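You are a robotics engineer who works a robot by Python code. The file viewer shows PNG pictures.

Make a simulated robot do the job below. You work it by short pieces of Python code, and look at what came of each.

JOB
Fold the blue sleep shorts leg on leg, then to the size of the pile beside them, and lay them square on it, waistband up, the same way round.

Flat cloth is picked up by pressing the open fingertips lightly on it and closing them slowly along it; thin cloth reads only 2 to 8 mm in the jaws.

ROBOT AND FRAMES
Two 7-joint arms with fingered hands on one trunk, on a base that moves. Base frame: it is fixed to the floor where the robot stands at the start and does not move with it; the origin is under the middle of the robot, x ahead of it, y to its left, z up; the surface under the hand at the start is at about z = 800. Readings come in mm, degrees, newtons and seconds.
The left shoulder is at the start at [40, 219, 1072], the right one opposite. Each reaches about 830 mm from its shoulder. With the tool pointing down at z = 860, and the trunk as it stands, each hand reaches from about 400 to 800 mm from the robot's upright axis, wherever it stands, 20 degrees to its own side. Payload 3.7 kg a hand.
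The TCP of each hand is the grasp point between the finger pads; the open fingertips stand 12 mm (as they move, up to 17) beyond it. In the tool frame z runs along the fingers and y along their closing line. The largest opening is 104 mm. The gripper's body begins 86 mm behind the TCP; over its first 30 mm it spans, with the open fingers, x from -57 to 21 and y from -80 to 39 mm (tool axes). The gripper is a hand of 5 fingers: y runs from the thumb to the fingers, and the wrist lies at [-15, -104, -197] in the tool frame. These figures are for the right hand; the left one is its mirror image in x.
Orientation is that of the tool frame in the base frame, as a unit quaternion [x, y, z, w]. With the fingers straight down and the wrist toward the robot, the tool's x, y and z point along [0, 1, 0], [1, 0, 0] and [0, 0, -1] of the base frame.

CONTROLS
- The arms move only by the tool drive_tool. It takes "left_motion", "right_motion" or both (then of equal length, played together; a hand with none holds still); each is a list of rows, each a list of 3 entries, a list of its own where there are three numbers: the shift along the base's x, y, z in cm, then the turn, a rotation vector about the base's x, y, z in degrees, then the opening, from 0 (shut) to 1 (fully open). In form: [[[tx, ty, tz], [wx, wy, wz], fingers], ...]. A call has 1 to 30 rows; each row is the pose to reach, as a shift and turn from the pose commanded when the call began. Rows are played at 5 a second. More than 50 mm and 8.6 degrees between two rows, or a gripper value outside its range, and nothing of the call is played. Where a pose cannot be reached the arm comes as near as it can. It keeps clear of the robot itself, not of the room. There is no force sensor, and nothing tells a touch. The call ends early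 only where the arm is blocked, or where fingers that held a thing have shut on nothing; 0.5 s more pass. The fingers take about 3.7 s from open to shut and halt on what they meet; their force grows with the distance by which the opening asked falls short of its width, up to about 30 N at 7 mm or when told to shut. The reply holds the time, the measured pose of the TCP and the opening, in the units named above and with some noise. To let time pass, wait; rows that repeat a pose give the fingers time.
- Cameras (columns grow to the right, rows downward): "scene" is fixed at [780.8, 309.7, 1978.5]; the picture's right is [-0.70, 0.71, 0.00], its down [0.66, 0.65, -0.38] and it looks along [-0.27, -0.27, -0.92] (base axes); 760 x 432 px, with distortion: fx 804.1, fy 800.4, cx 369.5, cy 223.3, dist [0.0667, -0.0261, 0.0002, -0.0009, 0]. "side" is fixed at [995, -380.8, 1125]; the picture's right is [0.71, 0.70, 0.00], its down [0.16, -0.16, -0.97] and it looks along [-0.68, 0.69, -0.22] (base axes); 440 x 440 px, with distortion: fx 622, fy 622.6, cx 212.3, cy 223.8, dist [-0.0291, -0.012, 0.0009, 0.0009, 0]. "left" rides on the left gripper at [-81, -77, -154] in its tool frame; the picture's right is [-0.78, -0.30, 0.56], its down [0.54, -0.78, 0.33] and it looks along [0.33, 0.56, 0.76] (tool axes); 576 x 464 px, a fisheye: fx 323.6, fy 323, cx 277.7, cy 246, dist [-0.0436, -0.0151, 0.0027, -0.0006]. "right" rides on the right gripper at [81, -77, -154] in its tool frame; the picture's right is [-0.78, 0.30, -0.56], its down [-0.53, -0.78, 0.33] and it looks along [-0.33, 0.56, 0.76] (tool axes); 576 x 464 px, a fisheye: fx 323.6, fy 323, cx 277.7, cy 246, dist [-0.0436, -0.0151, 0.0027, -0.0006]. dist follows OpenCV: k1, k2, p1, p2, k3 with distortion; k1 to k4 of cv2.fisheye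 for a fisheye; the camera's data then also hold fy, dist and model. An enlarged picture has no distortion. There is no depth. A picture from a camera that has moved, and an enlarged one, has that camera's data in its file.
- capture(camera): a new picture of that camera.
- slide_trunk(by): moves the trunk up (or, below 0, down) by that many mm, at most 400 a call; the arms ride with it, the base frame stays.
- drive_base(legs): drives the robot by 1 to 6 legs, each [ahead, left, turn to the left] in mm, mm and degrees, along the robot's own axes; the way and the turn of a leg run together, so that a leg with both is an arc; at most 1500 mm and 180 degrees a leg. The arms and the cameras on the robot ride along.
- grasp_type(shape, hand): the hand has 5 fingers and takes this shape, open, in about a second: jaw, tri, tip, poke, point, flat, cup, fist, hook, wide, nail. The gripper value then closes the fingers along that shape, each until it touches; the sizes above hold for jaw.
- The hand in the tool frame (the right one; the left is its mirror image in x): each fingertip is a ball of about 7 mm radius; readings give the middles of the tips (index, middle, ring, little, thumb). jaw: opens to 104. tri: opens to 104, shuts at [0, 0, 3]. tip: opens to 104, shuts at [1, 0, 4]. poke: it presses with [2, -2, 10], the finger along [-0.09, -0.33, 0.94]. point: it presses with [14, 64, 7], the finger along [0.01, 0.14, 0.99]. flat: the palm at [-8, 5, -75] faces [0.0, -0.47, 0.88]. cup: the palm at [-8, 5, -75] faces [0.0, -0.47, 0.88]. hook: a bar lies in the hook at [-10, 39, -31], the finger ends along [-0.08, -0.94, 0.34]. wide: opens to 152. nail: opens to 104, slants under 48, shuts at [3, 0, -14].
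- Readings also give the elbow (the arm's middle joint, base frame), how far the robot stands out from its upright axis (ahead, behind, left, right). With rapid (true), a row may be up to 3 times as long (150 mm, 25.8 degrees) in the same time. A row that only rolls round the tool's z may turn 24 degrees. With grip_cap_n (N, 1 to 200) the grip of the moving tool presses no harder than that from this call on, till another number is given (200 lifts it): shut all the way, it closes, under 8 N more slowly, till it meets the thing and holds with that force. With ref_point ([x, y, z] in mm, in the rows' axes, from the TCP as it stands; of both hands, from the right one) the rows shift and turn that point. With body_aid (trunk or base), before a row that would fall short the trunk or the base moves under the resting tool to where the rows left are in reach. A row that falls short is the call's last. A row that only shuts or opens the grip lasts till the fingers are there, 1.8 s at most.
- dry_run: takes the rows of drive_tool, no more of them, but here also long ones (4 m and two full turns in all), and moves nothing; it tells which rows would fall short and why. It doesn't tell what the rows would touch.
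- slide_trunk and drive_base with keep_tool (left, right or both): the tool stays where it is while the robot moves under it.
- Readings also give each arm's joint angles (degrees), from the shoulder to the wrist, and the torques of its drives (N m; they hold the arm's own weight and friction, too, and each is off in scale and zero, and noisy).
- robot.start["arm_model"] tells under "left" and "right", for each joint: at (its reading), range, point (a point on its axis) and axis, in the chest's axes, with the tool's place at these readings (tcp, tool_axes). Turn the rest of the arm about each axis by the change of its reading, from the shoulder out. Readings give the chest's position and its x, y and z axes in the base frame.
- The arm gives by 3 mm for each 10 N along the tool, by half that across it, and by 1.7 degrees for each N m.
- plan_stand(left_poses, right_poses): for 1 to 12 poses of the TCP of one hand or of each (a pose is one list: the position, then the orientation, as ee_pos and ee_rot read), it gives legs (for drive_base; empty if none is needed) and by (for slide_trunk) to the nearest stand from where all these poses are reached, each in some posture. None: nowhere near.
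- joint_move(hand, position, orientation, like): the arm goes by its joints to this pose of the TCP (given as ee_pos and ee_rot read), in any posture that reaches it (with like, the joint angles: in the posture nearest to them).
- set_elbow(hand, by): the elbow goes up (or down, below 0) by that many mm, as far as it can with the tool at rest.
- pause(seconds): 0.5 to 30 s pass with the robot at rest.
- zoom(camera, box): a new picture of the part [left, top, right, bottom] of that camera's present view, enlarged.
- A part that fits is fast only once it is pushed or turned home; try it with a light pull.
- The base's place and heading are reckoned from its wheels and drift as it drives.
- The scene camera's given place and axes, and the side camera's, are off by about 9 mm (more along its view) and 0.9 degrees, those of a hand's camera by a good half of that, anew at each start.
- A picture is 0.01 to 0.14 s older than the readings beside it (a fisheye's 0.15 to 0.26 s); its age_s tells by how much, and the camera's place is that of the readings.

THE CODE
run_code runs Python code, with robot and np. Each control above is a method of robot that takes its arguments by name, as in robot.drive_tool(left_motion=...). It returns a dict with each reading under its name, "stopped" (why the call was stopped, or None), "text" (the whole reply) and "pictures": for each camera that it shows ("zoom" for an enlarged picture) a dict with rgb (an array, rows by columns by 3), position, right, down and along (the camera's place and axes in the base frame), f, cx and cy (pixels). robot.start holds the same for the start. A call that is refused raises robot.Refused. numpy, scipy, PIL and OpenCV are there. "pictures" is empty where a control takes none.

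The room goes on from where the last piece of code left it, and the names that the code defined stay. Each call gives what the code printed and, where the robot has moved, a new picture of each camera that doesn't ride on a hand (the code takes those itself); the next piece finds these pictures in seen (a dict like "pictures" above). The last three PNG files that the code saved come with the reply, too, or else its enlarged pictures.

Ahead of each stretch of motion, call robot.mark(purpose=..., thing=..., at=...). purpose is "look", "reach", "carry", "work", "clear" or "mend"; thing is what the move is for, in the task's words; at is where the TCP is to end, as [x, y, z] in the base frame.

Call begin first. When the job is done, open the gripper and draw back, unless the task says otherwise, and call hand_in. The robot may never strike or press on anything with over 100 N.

Request:
begin()

```text
The code runs in /workdir/runs/start0.
time: 0.0
left_ee_pos: [518.2, 327.2, 1017.0]
left_ee_rot: [0.707, 0.707, -0.003, -0.004]
left_width: 103.7
left_shape: jaw
left_fingertips: [[-5.7, 58.3, 3.5], [10.2, 59.2, 3.6], [27.4, 60.5, -0.3], [43.2, 57.2, -18.9], [-0.3, -58.9, 1.5]]
left_joint angles: [75.5, 56.9, -41.5, 101.2, 65.6, -97.0, 31.3]
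left_joint torques: [12.31, 1.66, 6.42, 0.64, -0.64, 0.53, 0.13]
left_elbow: [221.9, 478.0, 1040.8]
right_ee_pos: [476.8, -123.0, 1116.9]
right_ee_rot: [0.707, 0.707, -0.001, -0.002]
right_width: 103.7
right_shape: jaw
right_fingertips: [[5.9, 58.1, 3.3], [-11.6, 59.6, 4.1], [-27.6, 59.3, -0.2], [-43.3, 56.3, -18.6], [0.2, -59.1, 2.5]]
right_joint angles: [116.8, 36.1, -77.2, 101.2, 83.4, -98.1, 63.8]
right_joint torques: [11.94, -1.46, 4.68, -1.82, -0.88, 0.33, -0.03]
right_elbow: [277.1, -389.9, 1197.1]
trunk travel left (down, up): [-309.0, 162.0]
robot x, y, heading: [0.5, -1.3, -0.3]
stands out: [600.0, 390.0, 560.0, 460.0]
chest position: [2.0, 0.9, 1071.6]
chest axes: [[1.0, 0.0, -0.0018], [0.0, 1.0, -0.0008], [0.0018, 0.0008, 1.0]]
at 0 s; pictures: scene, side
```

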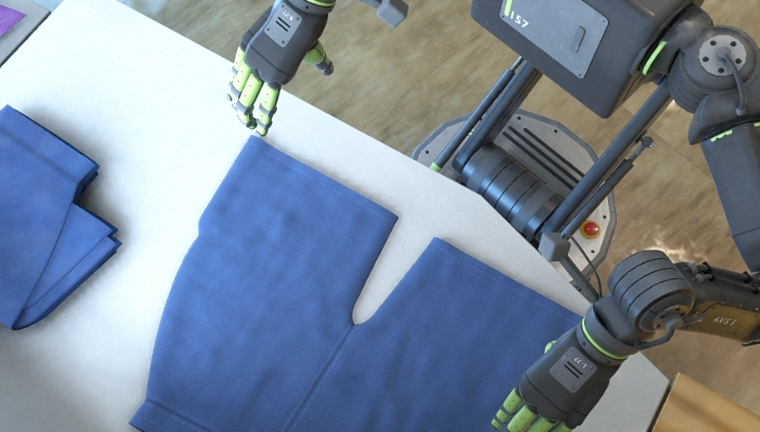

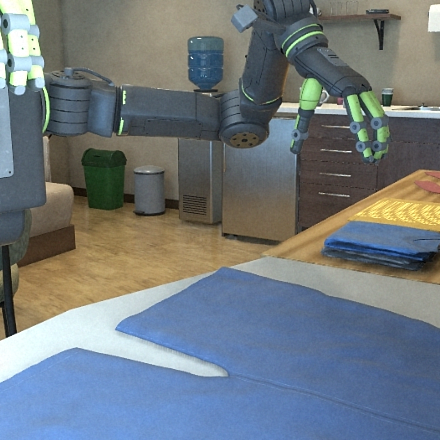

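```python
import numpy as np, cv2
from PIL import Image
print(robot.start.keys())
print(robot.start['arm_model'])
P={}
for c in ['scene','side','left','right']:
    r=robot.capture(camera=c)
    P[c]=r['pictures'][c]
    print(c,{k:v for k,v in P[c].items() if k!='rgb'})
Image.fromarray(P['left']['rgb']).resize((1152,928),Image.LANCZOS).save('l.png')
Image.fromarray(P['right']['rgb']).resize((1152,928),Image.LANCZOS).save('r.png')
Image.fromarray(P['scene']['rgb']).resize((1520,864),Image.LANCZOS).save('s.png')
```

```text
dict_keys(['stopped', 'text', 'time', 'left_ee_pos', 'left_ee_rot', 'left_width', 'left_shape', 'left_fingertips', 'left_joint angles', 'left_joint torques', 'left_elbow', 'right_ee_pos', 'right_ee_rot', 'right_width', 'right_shape', 'right_fingertips', 'right_joint angles', 'right_joint torques', 'right_elbow', 'trunk travel left (down, up)', 'robot x, y, heading', 'stands out', 'chest position', 'chest axes', 'pictures', 'arm_model'])
{'left': {'at': [75.54, 56.89, -41.46, 101.21, 65.59, -97.02, 31.33], 'range': [[-66.0, 170.0], [-23.0, 147.0], [-147.0, 147.0], [2.0, 144.0], [-164.0, 164.0], [-115.0, 115.0], [-172.0, 172.0]], 'point': [[38.1, 149.7, 0.8], [38.1, 218.3, 0.8], [88.5, 298.0, -12.0], [220.4, 476.7, -30.2], [290.4, 443.2, 26.0], [411.2, 340.1, 146.1], [444.1, 340.2, 102.0]], 'axis': [[0.0, -1.0, -0.0008], [0.248, -0.0008, 0.9688], [-0.5292, -0.8377, 0.1348], [0.4439, -0.4087, -0.7975], [-0.6065, 0.5181, -0.6031], [-0.4172, -0.8531, -0.3133], [-0.5977, -0.0022, 0.8017]], 'slides': [False, False, False, False, False, False, False], 'tcp': [514.6, 325.6, -51.7], 'tool_axes': [[0.0004, 1.0, 0.003], [1.0, -0.0004, -0.0052], [-0.0052, 0.003, -1.0]]}, 'right': {'at': [116.78, 36.13, -77.24, 101.15, 83.37, -98.12, 63.77], 'range': [[-66.0, 170.0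], [-23.0, 147.0], [-147.0, 147.0], [2.0, 144.0], [-164.0, 164.0], [-115.0, 115.0], [-172.0, 172.0]], 'point': [[38.1, -151.5, 0.5], [38.1, -220.0, 0.5], [106.7, -276.2, 35.2], [274.9, -391.4, 125.3], [315.5, -316.9, 169.7], [368.4, -140.3, 245.1], [401.5, -140.2, 201.1]], 'axis': [[0.0, -1.0, -0.0008], [0.4522, 0.0007, -0.8919], [0.7204, -0.5899, 0.3647], [-0.5572, -0.1791, 0.8108], [0.2658, 0.8866, 0.3785], [0.717, -0.4443, 0.5371], [0.6004, 0.0022, -0.7997]], 'slides': [False, False, False, False, False, False, False], 'tcp': [472.5, -124.8, 47.7], 'tool_axes': [[0.0008, 1.0, 0.0033], [1.0, -0.0008, -0.0018], [-0.0018, 0.0033, -1.0]]}}
scene {'position': array([ 780.8,  309.7, 1978.5]), 'right': array([-0.7025,  0.7117,  0.    ]), 'down': array([ 0.6583,  0.6497, -0.3801]), 'along': array([-0.2705, -0.267 , -0.9249]), 'f': 804.1, 'cx': 369.5, 'cy': 223.3, 'fy': 800.4, 'dist': array([ 0.0667, -0.0261,  0.0002, -0.0009,  0.    ]), 'model': 'radial', 'age_s': 0.042}
side {'position': array([ 995. , -380.8, 1125. ]), 'right': array([0.7118, 0.7024, 0.    ]), 'down': array([ 0.1573, -0.1594, -0.9746]), 'along': array([-0.6845,  0.6937, -0.2239]), 'f': 622.0, 'cx': 212.3, 'cy': 223.8, 'fy': 622.6, 'dist': array([-0.0291, -0.012 ,  0.0009,  0.0009,  0.    ]), 'model': 'radial', 'age_s': 0.039}
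left {'position': array([ 441.8,  245.6, 1172.3]), 'right': array([-0.3009, -0.7761, -0.5541]), 'down': array([-0.7803,  0.5344, -0.3248]), 'along': array([ 0.5483,  0.3346, -0.7664]), 'f': 323.6, 'cx': 277.7, 'cy': 246.0, 'fy': 323.0, 'dist': array([-0.0436, -0.0151,  0.0027, -0.0006]), 'model': 'fisheye', 'age_s': 0.228}
right {'position': array([ 400.8,  -41.3, 1271.8]), 'right': array([ 0.2997, -0.7764,  0.5545]), 'down': array([-0.7788, -0.5348, -0.3279]), 'along': array([ 0.551 , -0.3336, -0.7649]), 'f': 323.6, 'cx': 277.7, 'cy': 246.0, 'fy': 323.0, 'dist': array([-0.0436, -0.0151,  0.0027, -0.0006]), 'model': 'fisheye', 'age_s': 0.195}
at 0 s; pictures: l.png, r.png, s.png
```

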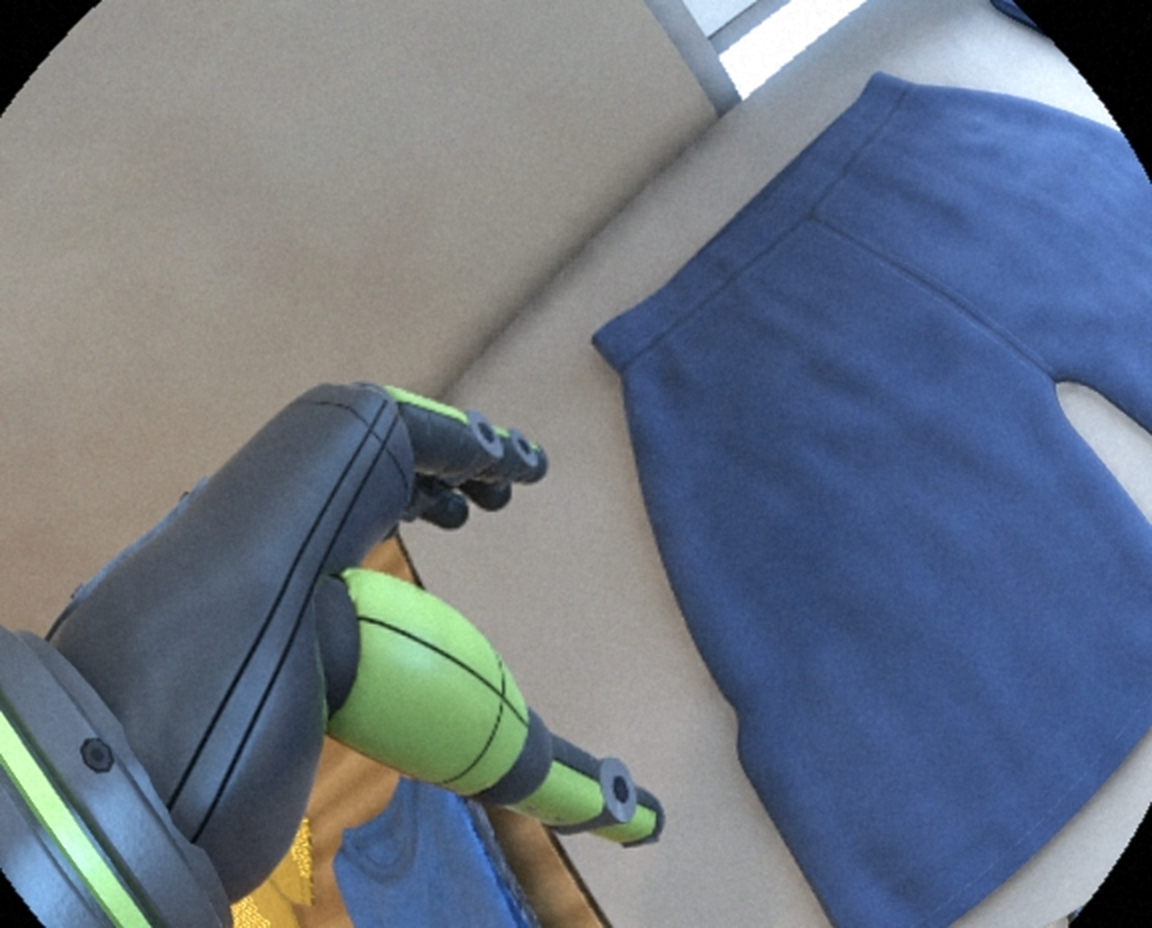

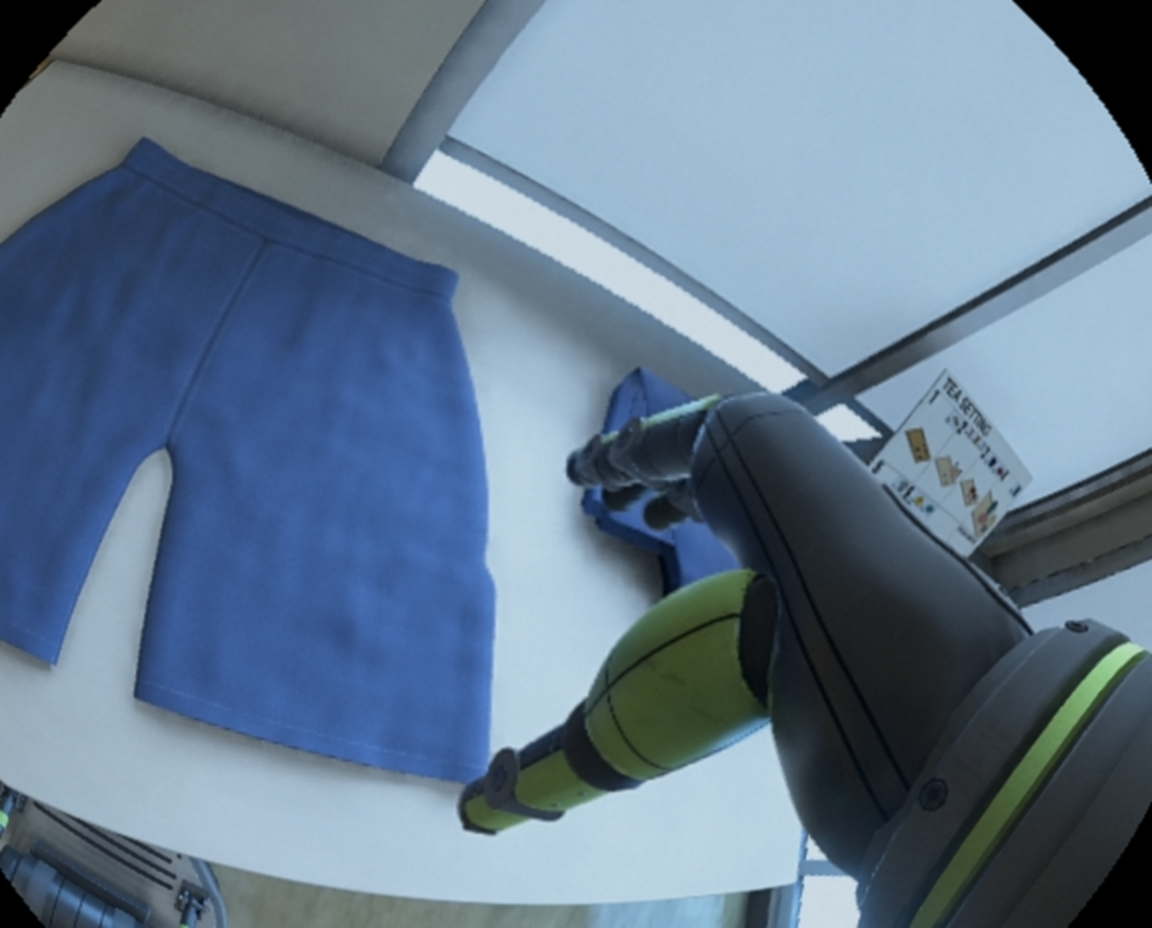

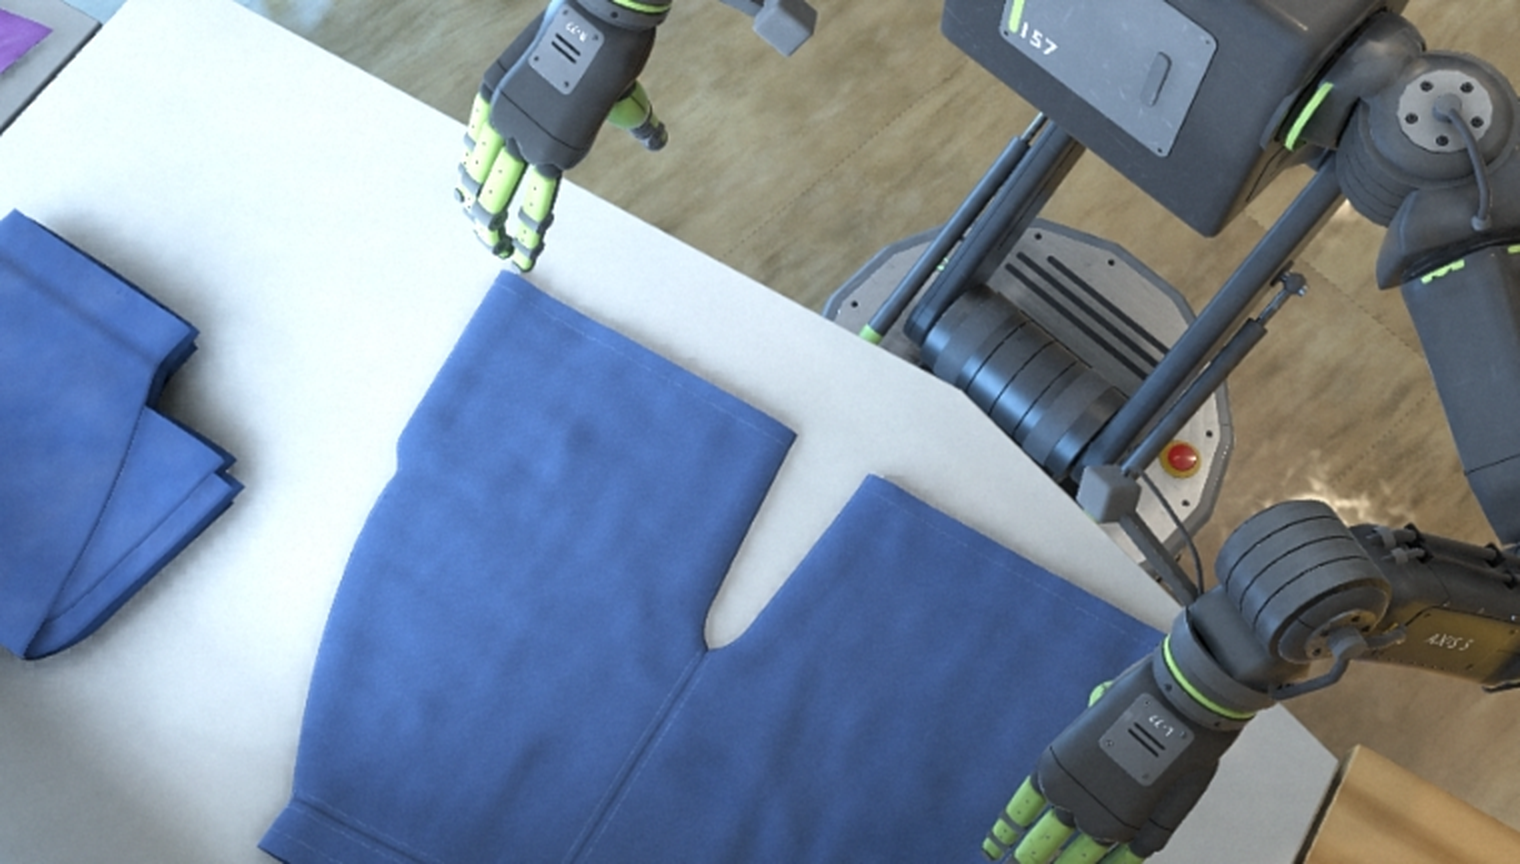

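```python
from scipy.spatial.transform import Rotation as R
def proj(p,X):
    X=np.asarray(X,float); d=X-p['position']
    x=d@p['right'];y=d@p['down'];z=d@p['along']
    fy=p.get('fy',p['f']); m=p.get('model',None)
    if m=='fisheye':
        r=np.hypot(x,y)+1e-9; th=np.arctan2(r,z); k=p['dist']
        t=th*(1+k[0]*th**2+k[1]*th**4+k[2]*th**6+k[3]*th**8)
        u=p['f']*t*x/r+p['cx']; v=fy*t*y/r+p['cy']
        bad=th>1.3
    else:
        a=x/z;b=y/z; bad=z<=0
        if m is not None and p.get('dist') is not None:
            k=p['dist']; r2=a*a+b*b; s=1+k[0]*r2+k[1]*r2**2+k[4]*r2**3
            a,b=a*s+2*k[2]*a*b+k[3]*(r2+2*a*a), b*s+k[2]*(r2+2*b*b)+2*k[3]*a*b
            bad=bad|(r2>1)
        u=p['f']*a+p['cx']; v=fy*b+p['cy']
    u=np.where(bad,-1e4,u);v=np.where(bad,-1e4,v)
    return np.stack([u,v],-1)
def ray(p,u,v):
    fy=p.get('fy',p['f']); m=p.get('model',None)
    K=np.array([[p['f'],0,p['cx']],[0,fy,p['cy']],[0,0,1.]])
    pt=np.array([[[u,v]]],float)
    if m=='fisheye': a,b=cv2.fisheye.undistortPoints(pt,K,np.array(p['dist'],float)).ravel()
    elif m is not None: a,b=cv2.undistortPoints(pt,K,np.array(p['dist'],float)).ravel()
    else: a,b=(u-p['cx'])/p['f'],(v-p['cy'])/fy
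    d=p['along']+a*p['right']+b*p['down']
    return d/np.linalg.norm(d)
def onz(p,u,v,z=800):
    d=ray(p,u,v); return p['position']+d*(z-p['position'][2])/d[2]
def tri(obs):
    A=np.zeros((3,3));b=np.zeros(3)
    for p,u,v in obs:
        d=ray(p,u,v);M=np.eye(3)-np.outer(d,d);A+=M;b+=M@p['position']
    X=np.linalg.solve(A,b)
    return X,[round(float(np.linalg.norm(np.cross(X-p['position'],ray(p,u,v)))),1) for p,u,v in obs]
def ortho(p,z=800,xr=(200,1100),yr=(-700,600),s=1.0,grid=True,step=100):
    xs=np.arange(xr[1],xr[0],-1/s); ys=np.arange(yr[1],yr[0],-1/s)
    Y,X=np.meshgrid(ys,xs)
    uv=proj(p,np.stack([X,Y,np.full_like(X,z)],-1)).astype(np.float32)
    im=cv2.remap(np.ascontiguousarray(p['rgb']),uv[...,0],uv[...,1],cv2.INTER_CUBIC)
    if grid:
        ov=im.copy()
        for x in range(int(np.ceil(xr[0]/step))*step,xr[1],step):
            r=int(round((xr[1]-x)*s)); cv2.line(ov,(0,r),(im.shape[1],r),(255,255,0),1)
        for y in range(int(np.ceil(yr[0]/step))*step,yr[1],step):
            c=int(round((yr[1]-y)*s)); cv2.line(ov,(c,0),(c,im.shape[0]),(255,255,0),1)
        im=cv2.addWeighted(im,0.7,ov,0.3,0)
        for x in range(int(np.ceil(xr[0]/step))*step,xr[1],step):
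            r=int(round((xr[1]-x)*s)); cv2.putText(im,str(x),(2,r-2),0,0.45,(255,0,0),1)
        for y in range(int(np.ceil(yr[0]/step))*step,yr[1],step):
            c=int(round((yr[1]-y)*s)); cv2.putText(im,str(y),(c+2,12),0,0.45,(255,0,0),1)
    return im
def save(im,n): Image.fromarray(im).save(n)
for c in ['scene','left','right']:
    save(ortho(P[c]),'o_%s.png'%c)
```

```text
at 0 s; pictures: o_scene.png, o_left.png, o_right.png
```

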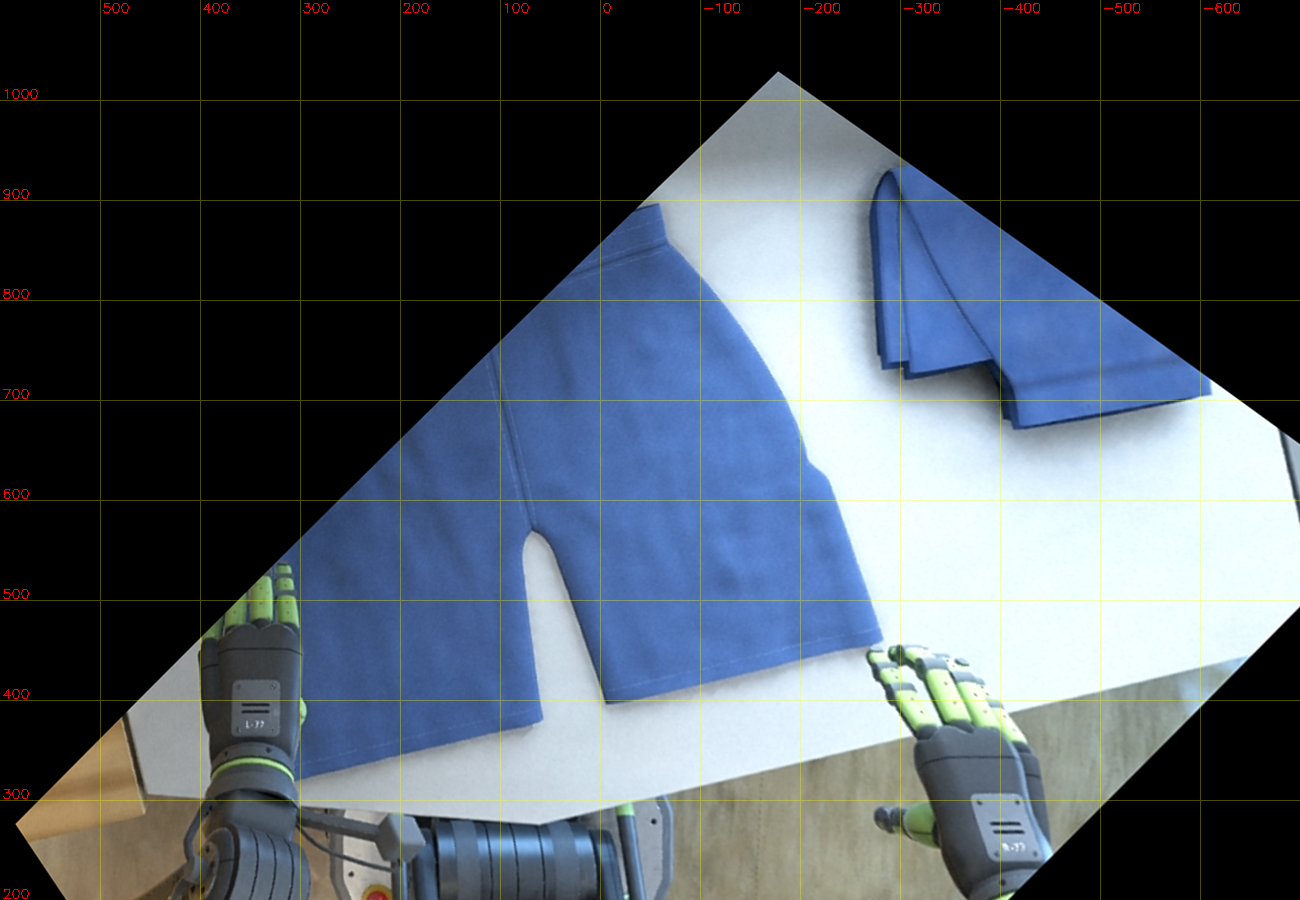

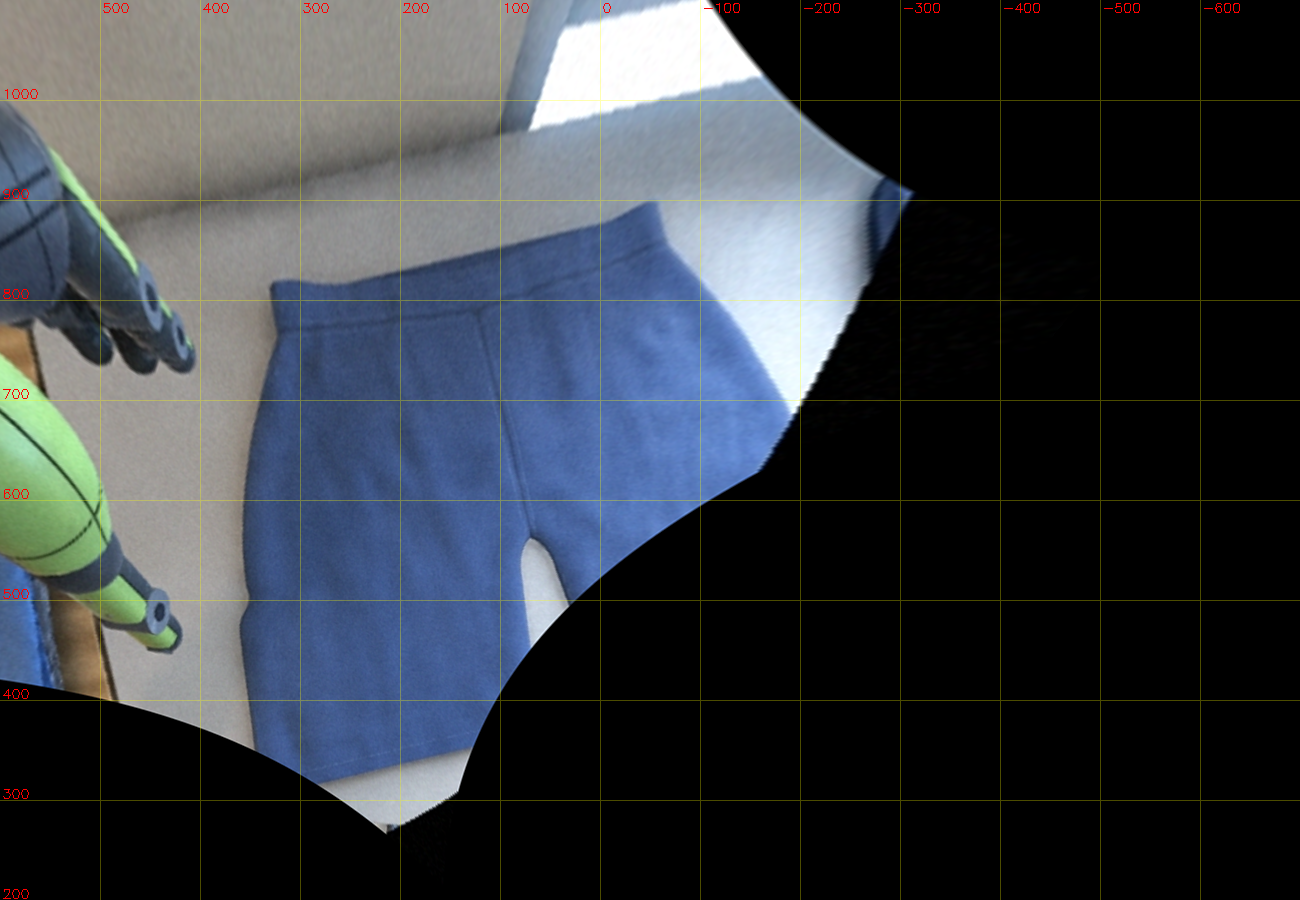

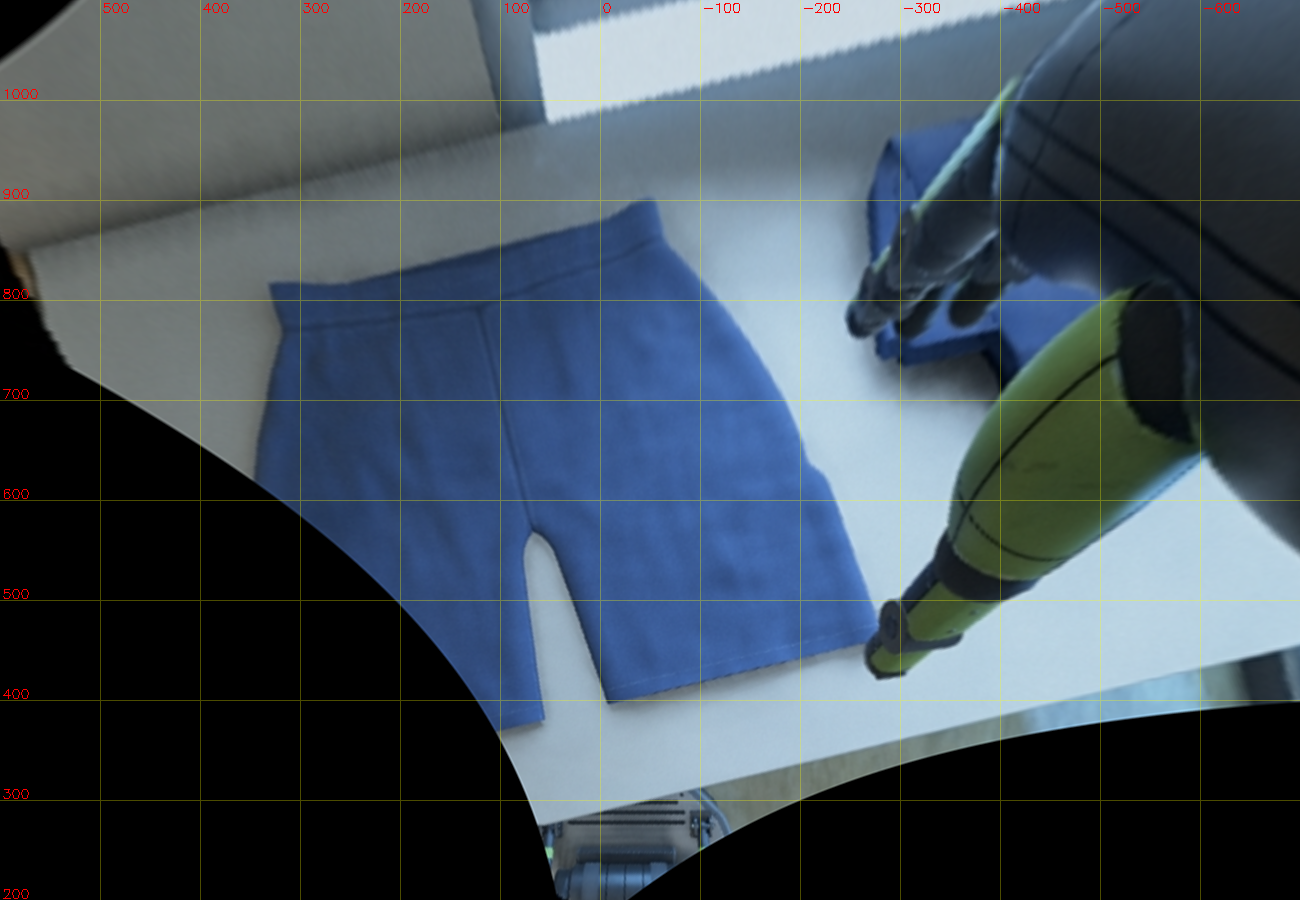

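```python
z1=robot.zoom(camera='scene',box=[0,90,190,340])['pictures']['zoom']
z2=robot.zoom(camera='scene',box=[380,70,720,420])['pictures']['zoom']
z3=robot.zoom(camera='side',box=[0,200,440,440])['pictures']['zoom']
print(z1['rgb'].shape,{k:v for k,v in z1.items() if k!='rgb'})
save(z1['rgb'],'z1.png');save(z2['rgb'],'z2.png');save(z3['rgb'],'z3.png')
```

```text
(434, 760, 3) {'position': array([ 780.8,  309.7, 1978.5]), 'right': array([-0.7025,  0.7117,  0.    ]), 'down': array([ 0.6583,  0.6497, -0.3801]), 'along': array([-0.2705, -0.267 , -0.9249]), 'f': 1397.6, 'cx': 681.5, 'cy': 231.4, 'age_s': 0.042}
at 0 s; pictures: z1.png, z2.png, z3.png
```

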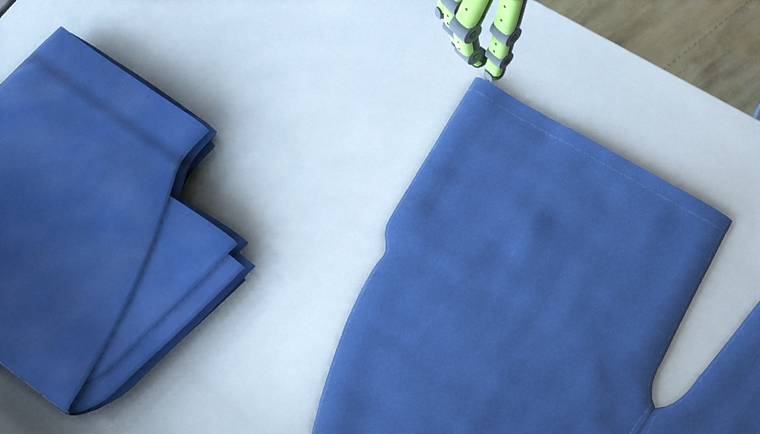

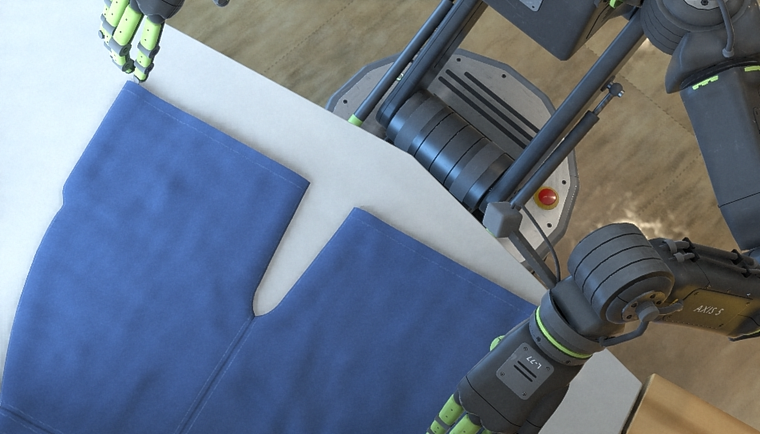

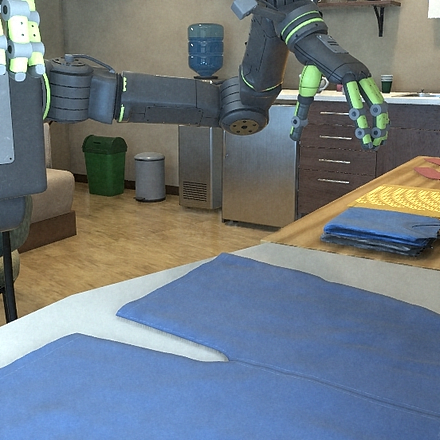

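```python
z1=robot.zoom(camera='scene',box=[0,95,140,215])['pictures']['zoom']
z2=robot.zoom(camera='scene',box=[0,215,140,345])['pictures']['zoom']
save(cv2.resize(z1['rgb'],None,fx=1.6,fy=1.6,interpolation=cv2.INTER_CUBIC),'z1.png');save(cv2.resize(z2['rgb'],None,fx=1.6,fy=1.6,interpolation=cv2.INTER_CUBIC),'z2.png')
z3=robot.zoom(camera='right',box=[270,165,380,310])['pictures']['zoom']
save(cv2.resize(z3['rgb'],None,fx=1.6,fy=1.6,interpolation=cv2.INTER_CUBIC),'z3.png')
S=P['scene'];L=P['left'];Rr=P['right'];Sd=P['side']
print('crotch',tri([(S,707/2,650/2),(L,1057/2,380/2),(Rr,166/2,447/2),(Sd,228,376)]))
print('hem R inner',tri([(S,797/2,434/2),(Rr,136/2,697/2),(Sd,77,348)]))
print('hem L inner',tri([(S,872/2,474/2),(Rr,54/2,667/2),(Sd,115,329)]))
print('waist R',tri([(S,258/2,846/2),(Rr,459/2,271/2),(L,879/2,71/2)]))
print('waist L',tri([(Rr,144/2,137/2),(L,591/2,341/2)]))
print('hem L outer',onz(Sd,223,267,803),onz(Sd,115,329,803))
for uv in [(0,341),(84,303),(132,292),(266,256),(440,290)]: print(uv,onz(Sd,*uv,800))
```

```text
crotch (array([567.62690316,  70.04083562, 807.38608614]), [4.9, 6.5, 5.3, 6.7])
hem R inner (array([398.42232657,  -5.97385943, 813.83491556]), [4.5, 4.9, 2.1])
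hem L inner (array([381.89226847,  59.28561759, 813.14061165]), [4.1, 7.0, 3.9])
waist R (array([895.90609916, -54.08972119, 805.2934089 ]), [1.4, 3.2, 3.3])
waist L (array([819.33043   , 331.43719005, 795.06067758]), [1.0, 1.0])
hem L outer [264.50562759 386.55958611 803.        ] [357.73522839  80.22612884 803.        ]
(0, 341) [279.1229156  -44.36516587 800.        ]
(84, 303) [237.17363976 112.398745   800.        ]
(132, 292) [248.89726162 194.51194672 800.        ]
(266, 256) [266.42190006 503.2036483  800.        ]
(440, 290) [592.14825158 545.96851772 800.        ]
at 0 s; pictures: z1.png, z2.png, z3.png
```

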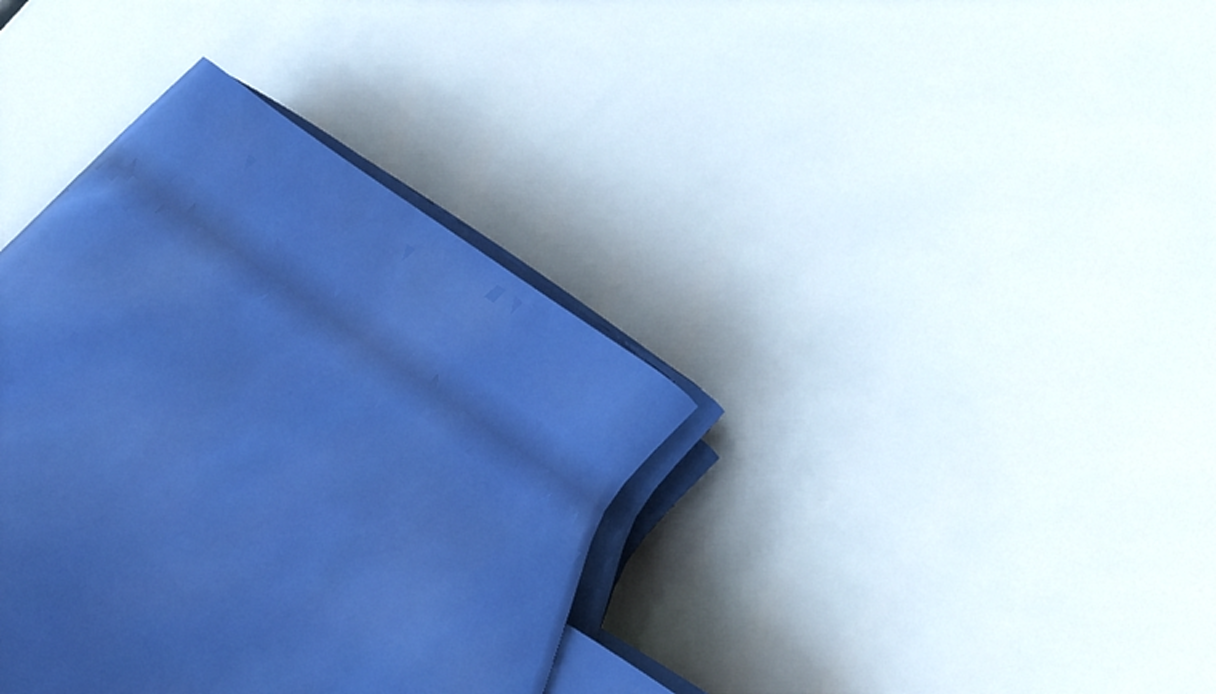

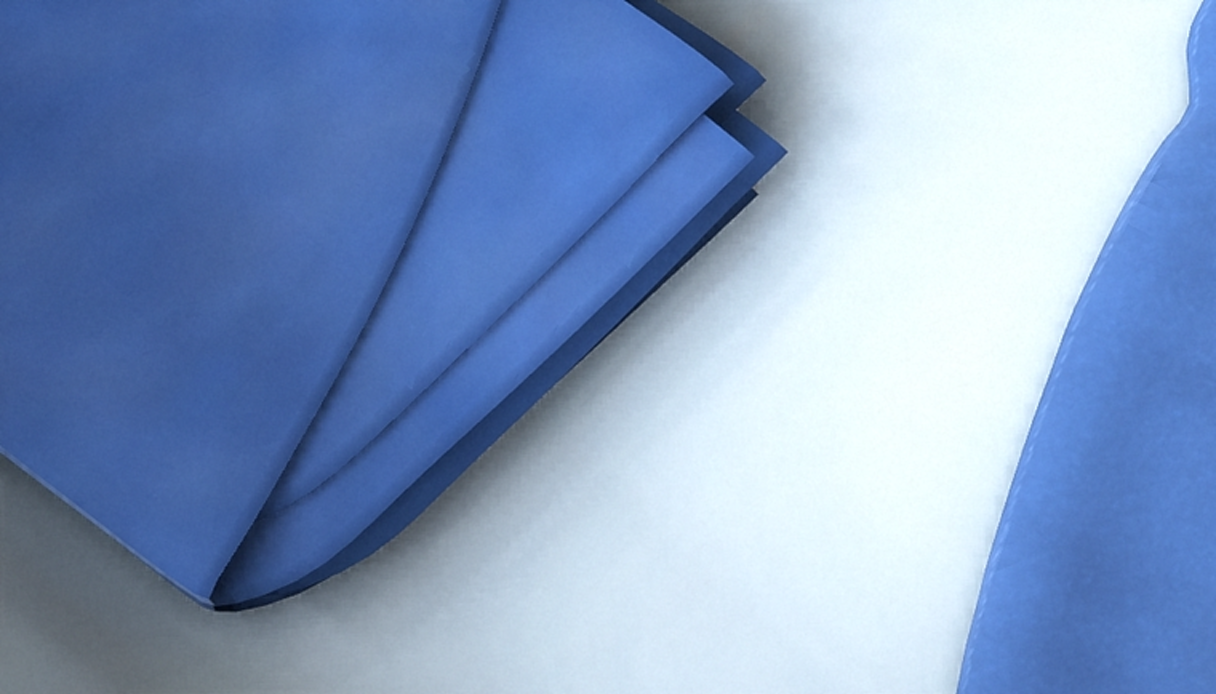

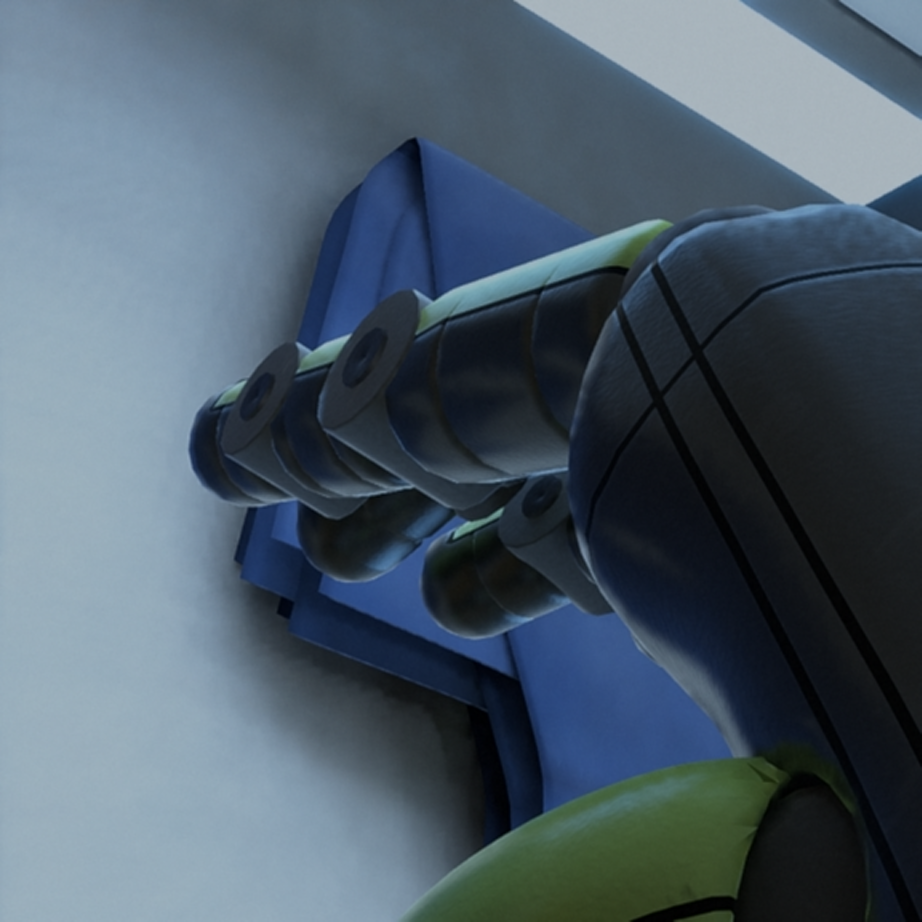

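```python
print('pile far-left tip',tri([(z2,213/1.6,602/1.6),(z3,416/1.6,139/1.6)]))
print('pile notch top',tri([(z1,568/1.6,625/1.6),(z3,516/1.6,675/1.6)]))
print('pile hem top lower',tri([(z2,765/1.6,80/1.6),(z3,290/1.6,632/1.6)]))
print('pile hem 2 lower',tri([(z2,787/1.6,152/1.6),(z3,241/1.6,580/1.6)]))
print('pile hem 2 lowest',tri([(z2,757/1.6,195/1.6),(z3,235/1.6,560/1.6)]))
za=robot.zoom(camera='side',box=[60,295,160,375])['pictures']['zoom']
zb=robot.zoom(camera='side',box=[0,60,150,350])['pictures']['zoom']
zc=robot.zoom(camera='right',box=[0,300,150,464])['pictures']['zoom']
save(cv2.resize(za['rgb'],None,fx=2,fy=2,interpolation=cv2.INTER_CUBIC),'z1.png');save(cv2.resize(zb['rgb'],None,fx=2,fy=2,interpolation=cv2.INTER_CUBIC),'z2.png');save(cv2.resize(zc['rgb'],None,fx=1.6,fy=1.6,interpolation=cv2.INTER_CUBIC),'z3.png')
```

```text
pile far-left tip (array([ 925.40572397, -275.2721153 ,  828.91361437]), [0.9, 0.9])
pile notch top (array([ 743.16295322, -369.43026841,  836.71886916]), [0.8, 0.8])
pile hem top lower (array([ 721.50421286, -296.08706152,  815.11025823]), [1.0, 1.0])
pile hem 2 lower (array([ 730.96744818, -276.3032024 ,  810.10997163]), [0.9, 0.9])
pile hem 2 lowest (array([ 745.07872213, -278.16296443,  797.74303032]), [0.9, 0.9])
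at 0 s; pictures: z1.png, z2.png, z3.png
```

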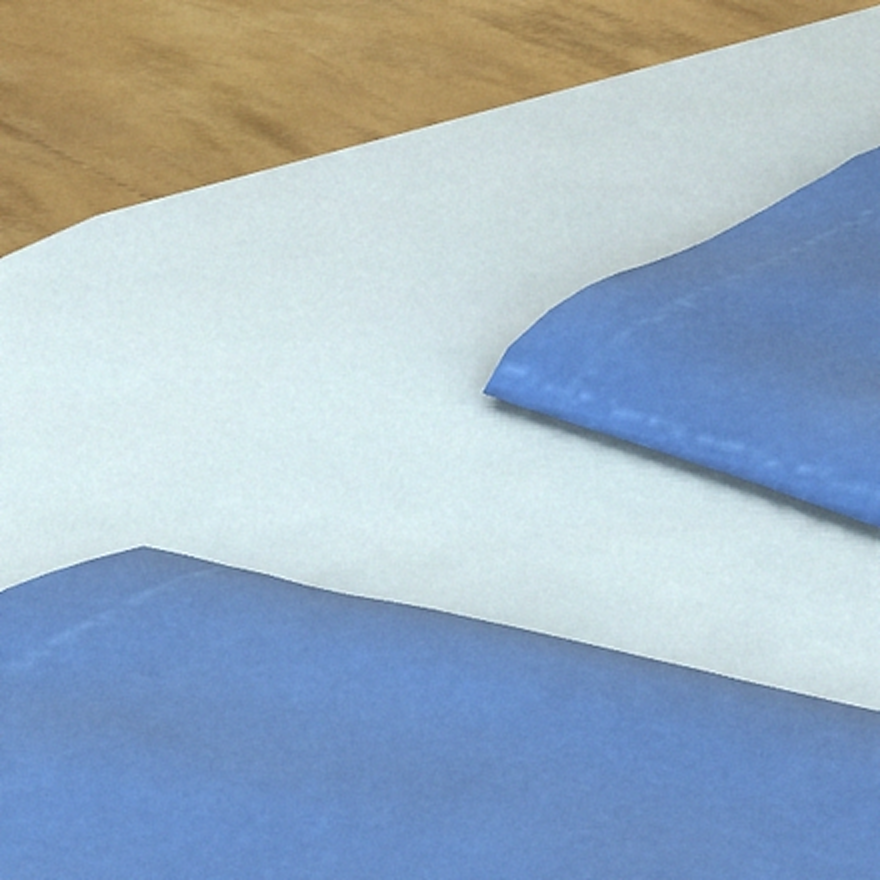

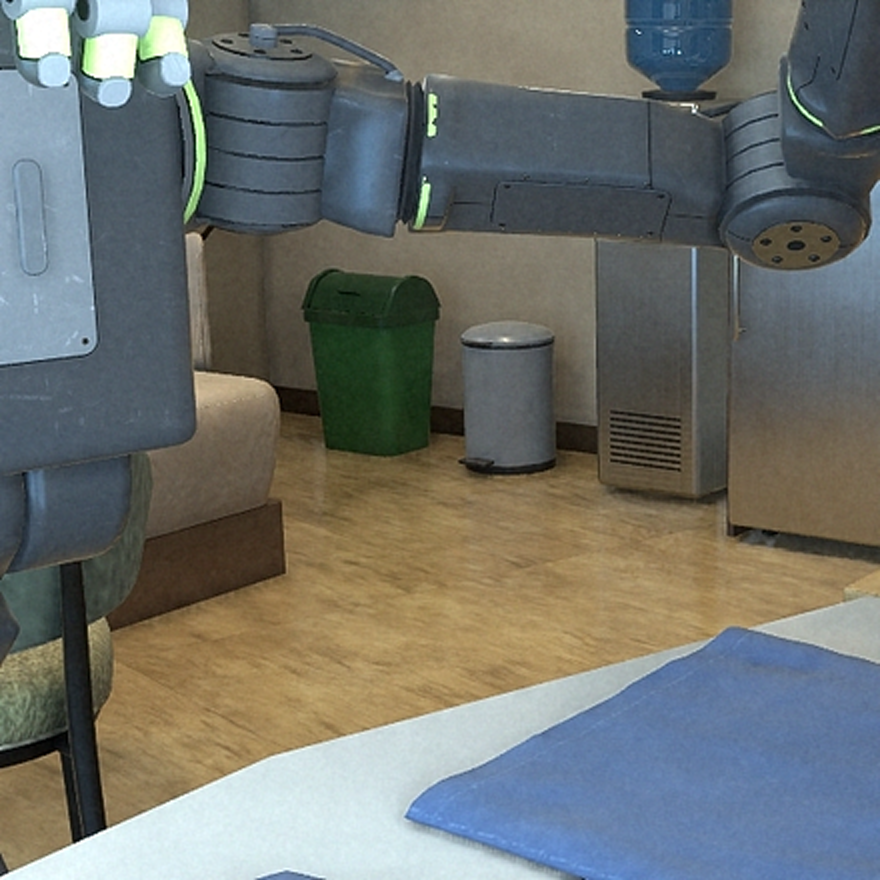

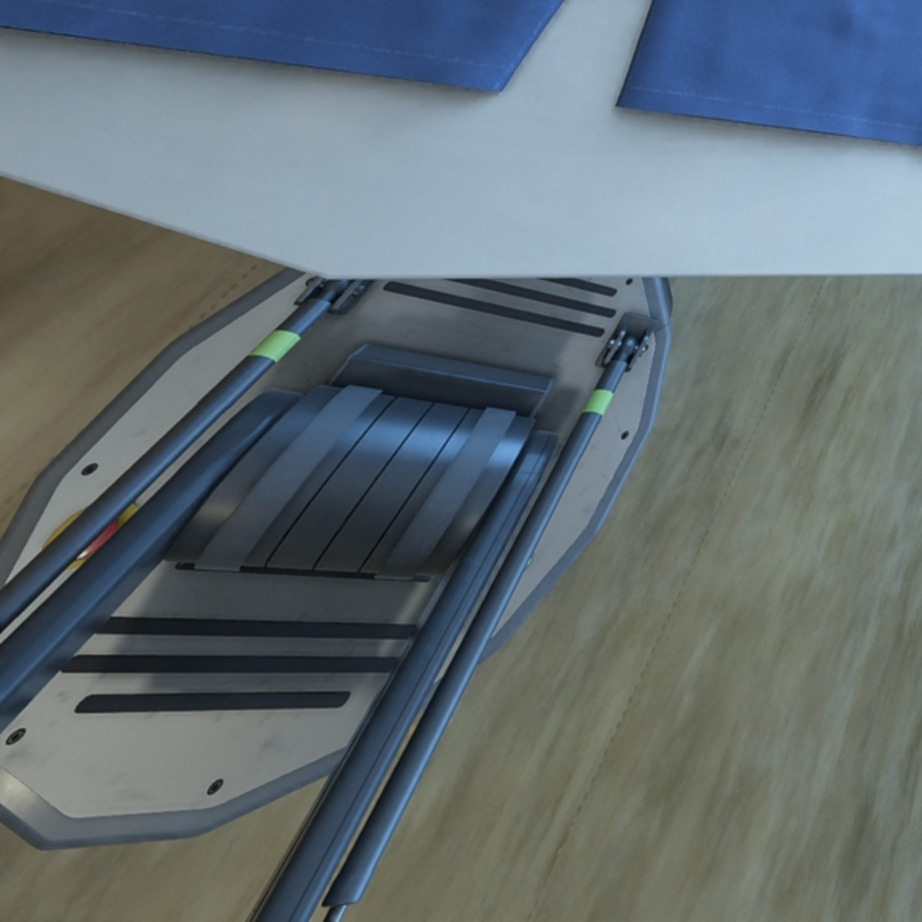

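```python
print('chest corner',tri([(S,1213/2,234/2),(zb,191/2,440/2)]))
print('chest plate corner',tri([(S,1163/2,150/2),(zb,85/2,342/2)]))
print('button',tri([(S,1181/2,458/2),(zc,95/1.6,538/1.6)]))
for uv in [(823,315),(835,290),(890,240),(1040,218),(1120,238),(1190,300),(1230,390),(1232,460),(1210,540),(1190,575)]:
    print(uv,onz(S,uv[0]/2,uv[1]/2,250).round())
for uv in [(0,815),(45,848),(205,835),(480,665),(590,540),(650,430),(672,330),(668,278),(290,272),(165,350),(45,480),(0,570)]:
    print(uv,onz(zc,uv[0]/1.6,uv[1]/1.6,250).round())
A0=np.radians(12.7); U=np.array([np.cos(A0),np.sin(A0),0]); V=np.array([-np.sin(A0),np.cos(A0),0]); O=np.array([568,70,0.])
def uv_(X): X=np.asarray(X,float); return np.array([(X-O)@U,(X-O)@V,X[2]]).round(1)
def W(u,v,z): return O+u*U+v*V+np.array([0,0,z])
print('pile waist R',uv_(onz(z1,204/1.6,57/1.6,842)),'waist L',uv_(onz(z1,697/1.6,406/1.6,842)),'hem',uv_(onz(z2,733/1.6,86/1.6,826)),'tip',uv_(onz(z2,213/1.6,602/1.6,831)),'foldline',uv_(onz(z2,0,455/1.6,835)),'right edge',uv_(onz(z1,0,252/1.6,840)))
def ortho_uv(p,z=805,ur=(-350,420),vr=(-750,480),s=1.0,step=50,grid=True):
    us=np.arange(ur[1],ur[0],-1/s); vs=np.arange(vr[1],vr[0],-1/s)
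    Vv,Uu=np.meshgrid(vs,us)
    X=O+Uu[...,None]*U+Vv[...,None]*V+np.array([0,0,z])
    q=proj(p,X).astype(np.float32)
    im=cv2.remap(np.ascontiguousarray(p['rgb']),q[...,0],q[...,1],cv2.INTER_CUBIC)
    if grid:
        ov=im.copy()
        xs=range(int(np.ceil(ur[0]/step))*step,ur[1],step); ys=range(int(np.ceil(vr[0]/step))*step,vr[1],step)
        for x in xs:
            r=int(round((ur[1]-x)*s)); cv2.line(ov,(0,r),(im.shape[1],r),(255,255,0),1)
        for y in ys:
            c=int(round((vr[1]-y)*s)); cv2.line(ov,(c,0),(c,im.shape[0]),(255,255,0),1)
        im=cv2.addWeighted(im,0.75,ov,0.25,0)
        for x in xs: cv2.putText(im,str(x),(2,int(round((ur[1]-x)*s))-2),0,0.4,(255,0,0),1)
        for y in ys: cv2.putText(im,str(y),(int(round((vr[1]-y)*s))+2,12),0,0.4,(255,0,0),1)
    return im
save(ortho_uv(S,s=1.2),'a.png');save(ortho_uv(Rr,s=1.2),'b.png');save(ortho_uv(L,s=1.2),'c.png')
```

```text
chest corner (array([102.98929643, 135.26620213, 927.88907092]), [1.5, 1.5])
chest plate corner (array([111.04483598,  75.41386864, 987.48396666]), [2.7, 2.7])
button (array([-104.84172431,  179.26694375,  187.9012346 ]), [1.2, 1.2])
(823, 315) [  82. -238.  250.]
(835, 290) [  47. -251.  250.]
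(890, 240) [ -50. -251.  250.]
(1040, 218) [-202. -140.  250.]
(1120, 238) [-249.  -52.  250.]
(1190, 300) [-242.   62.  250.]
(1230, 390) [-181.  170.  250.]
(1232, 460) [-112.  227.  250.]
(1210, 540) [-17. 270. 250.]
(1190, 575) [ 32. 280. 250.]
(0, 815) [-226.   79.  250.]
(45, 848) [-244.   36.  250.]
(205, 835) [-245.  -66.  250.]
(480, 665) [-150. -212.  250.]
(590, 540) [ -53. -257.  250.]
(650, 430) [  50. -261.  250.]
(672, 330) [ 153. -220.  250.]
(668, 278) [ 208. -177.  250.]
(290, 272) [127. 203. 250.]
(165, 350) [ 50. 237. 250.]
(45, 480) [-45. 231. 250.]
(0, 570) [-99. 206. 250.]
pile waist R [  -5.4 -662.5  842. ] waist L [   6.6 -475.6  842. ] hem [  77.7 -391.   826. ] tip [ 272.9 -413.3  831. ] foldline [ 272.3 -489.   835. ] right edge [  70.9 -670.1  840. ]
at 0 s; pictures: a.png, b.png, c.png
```

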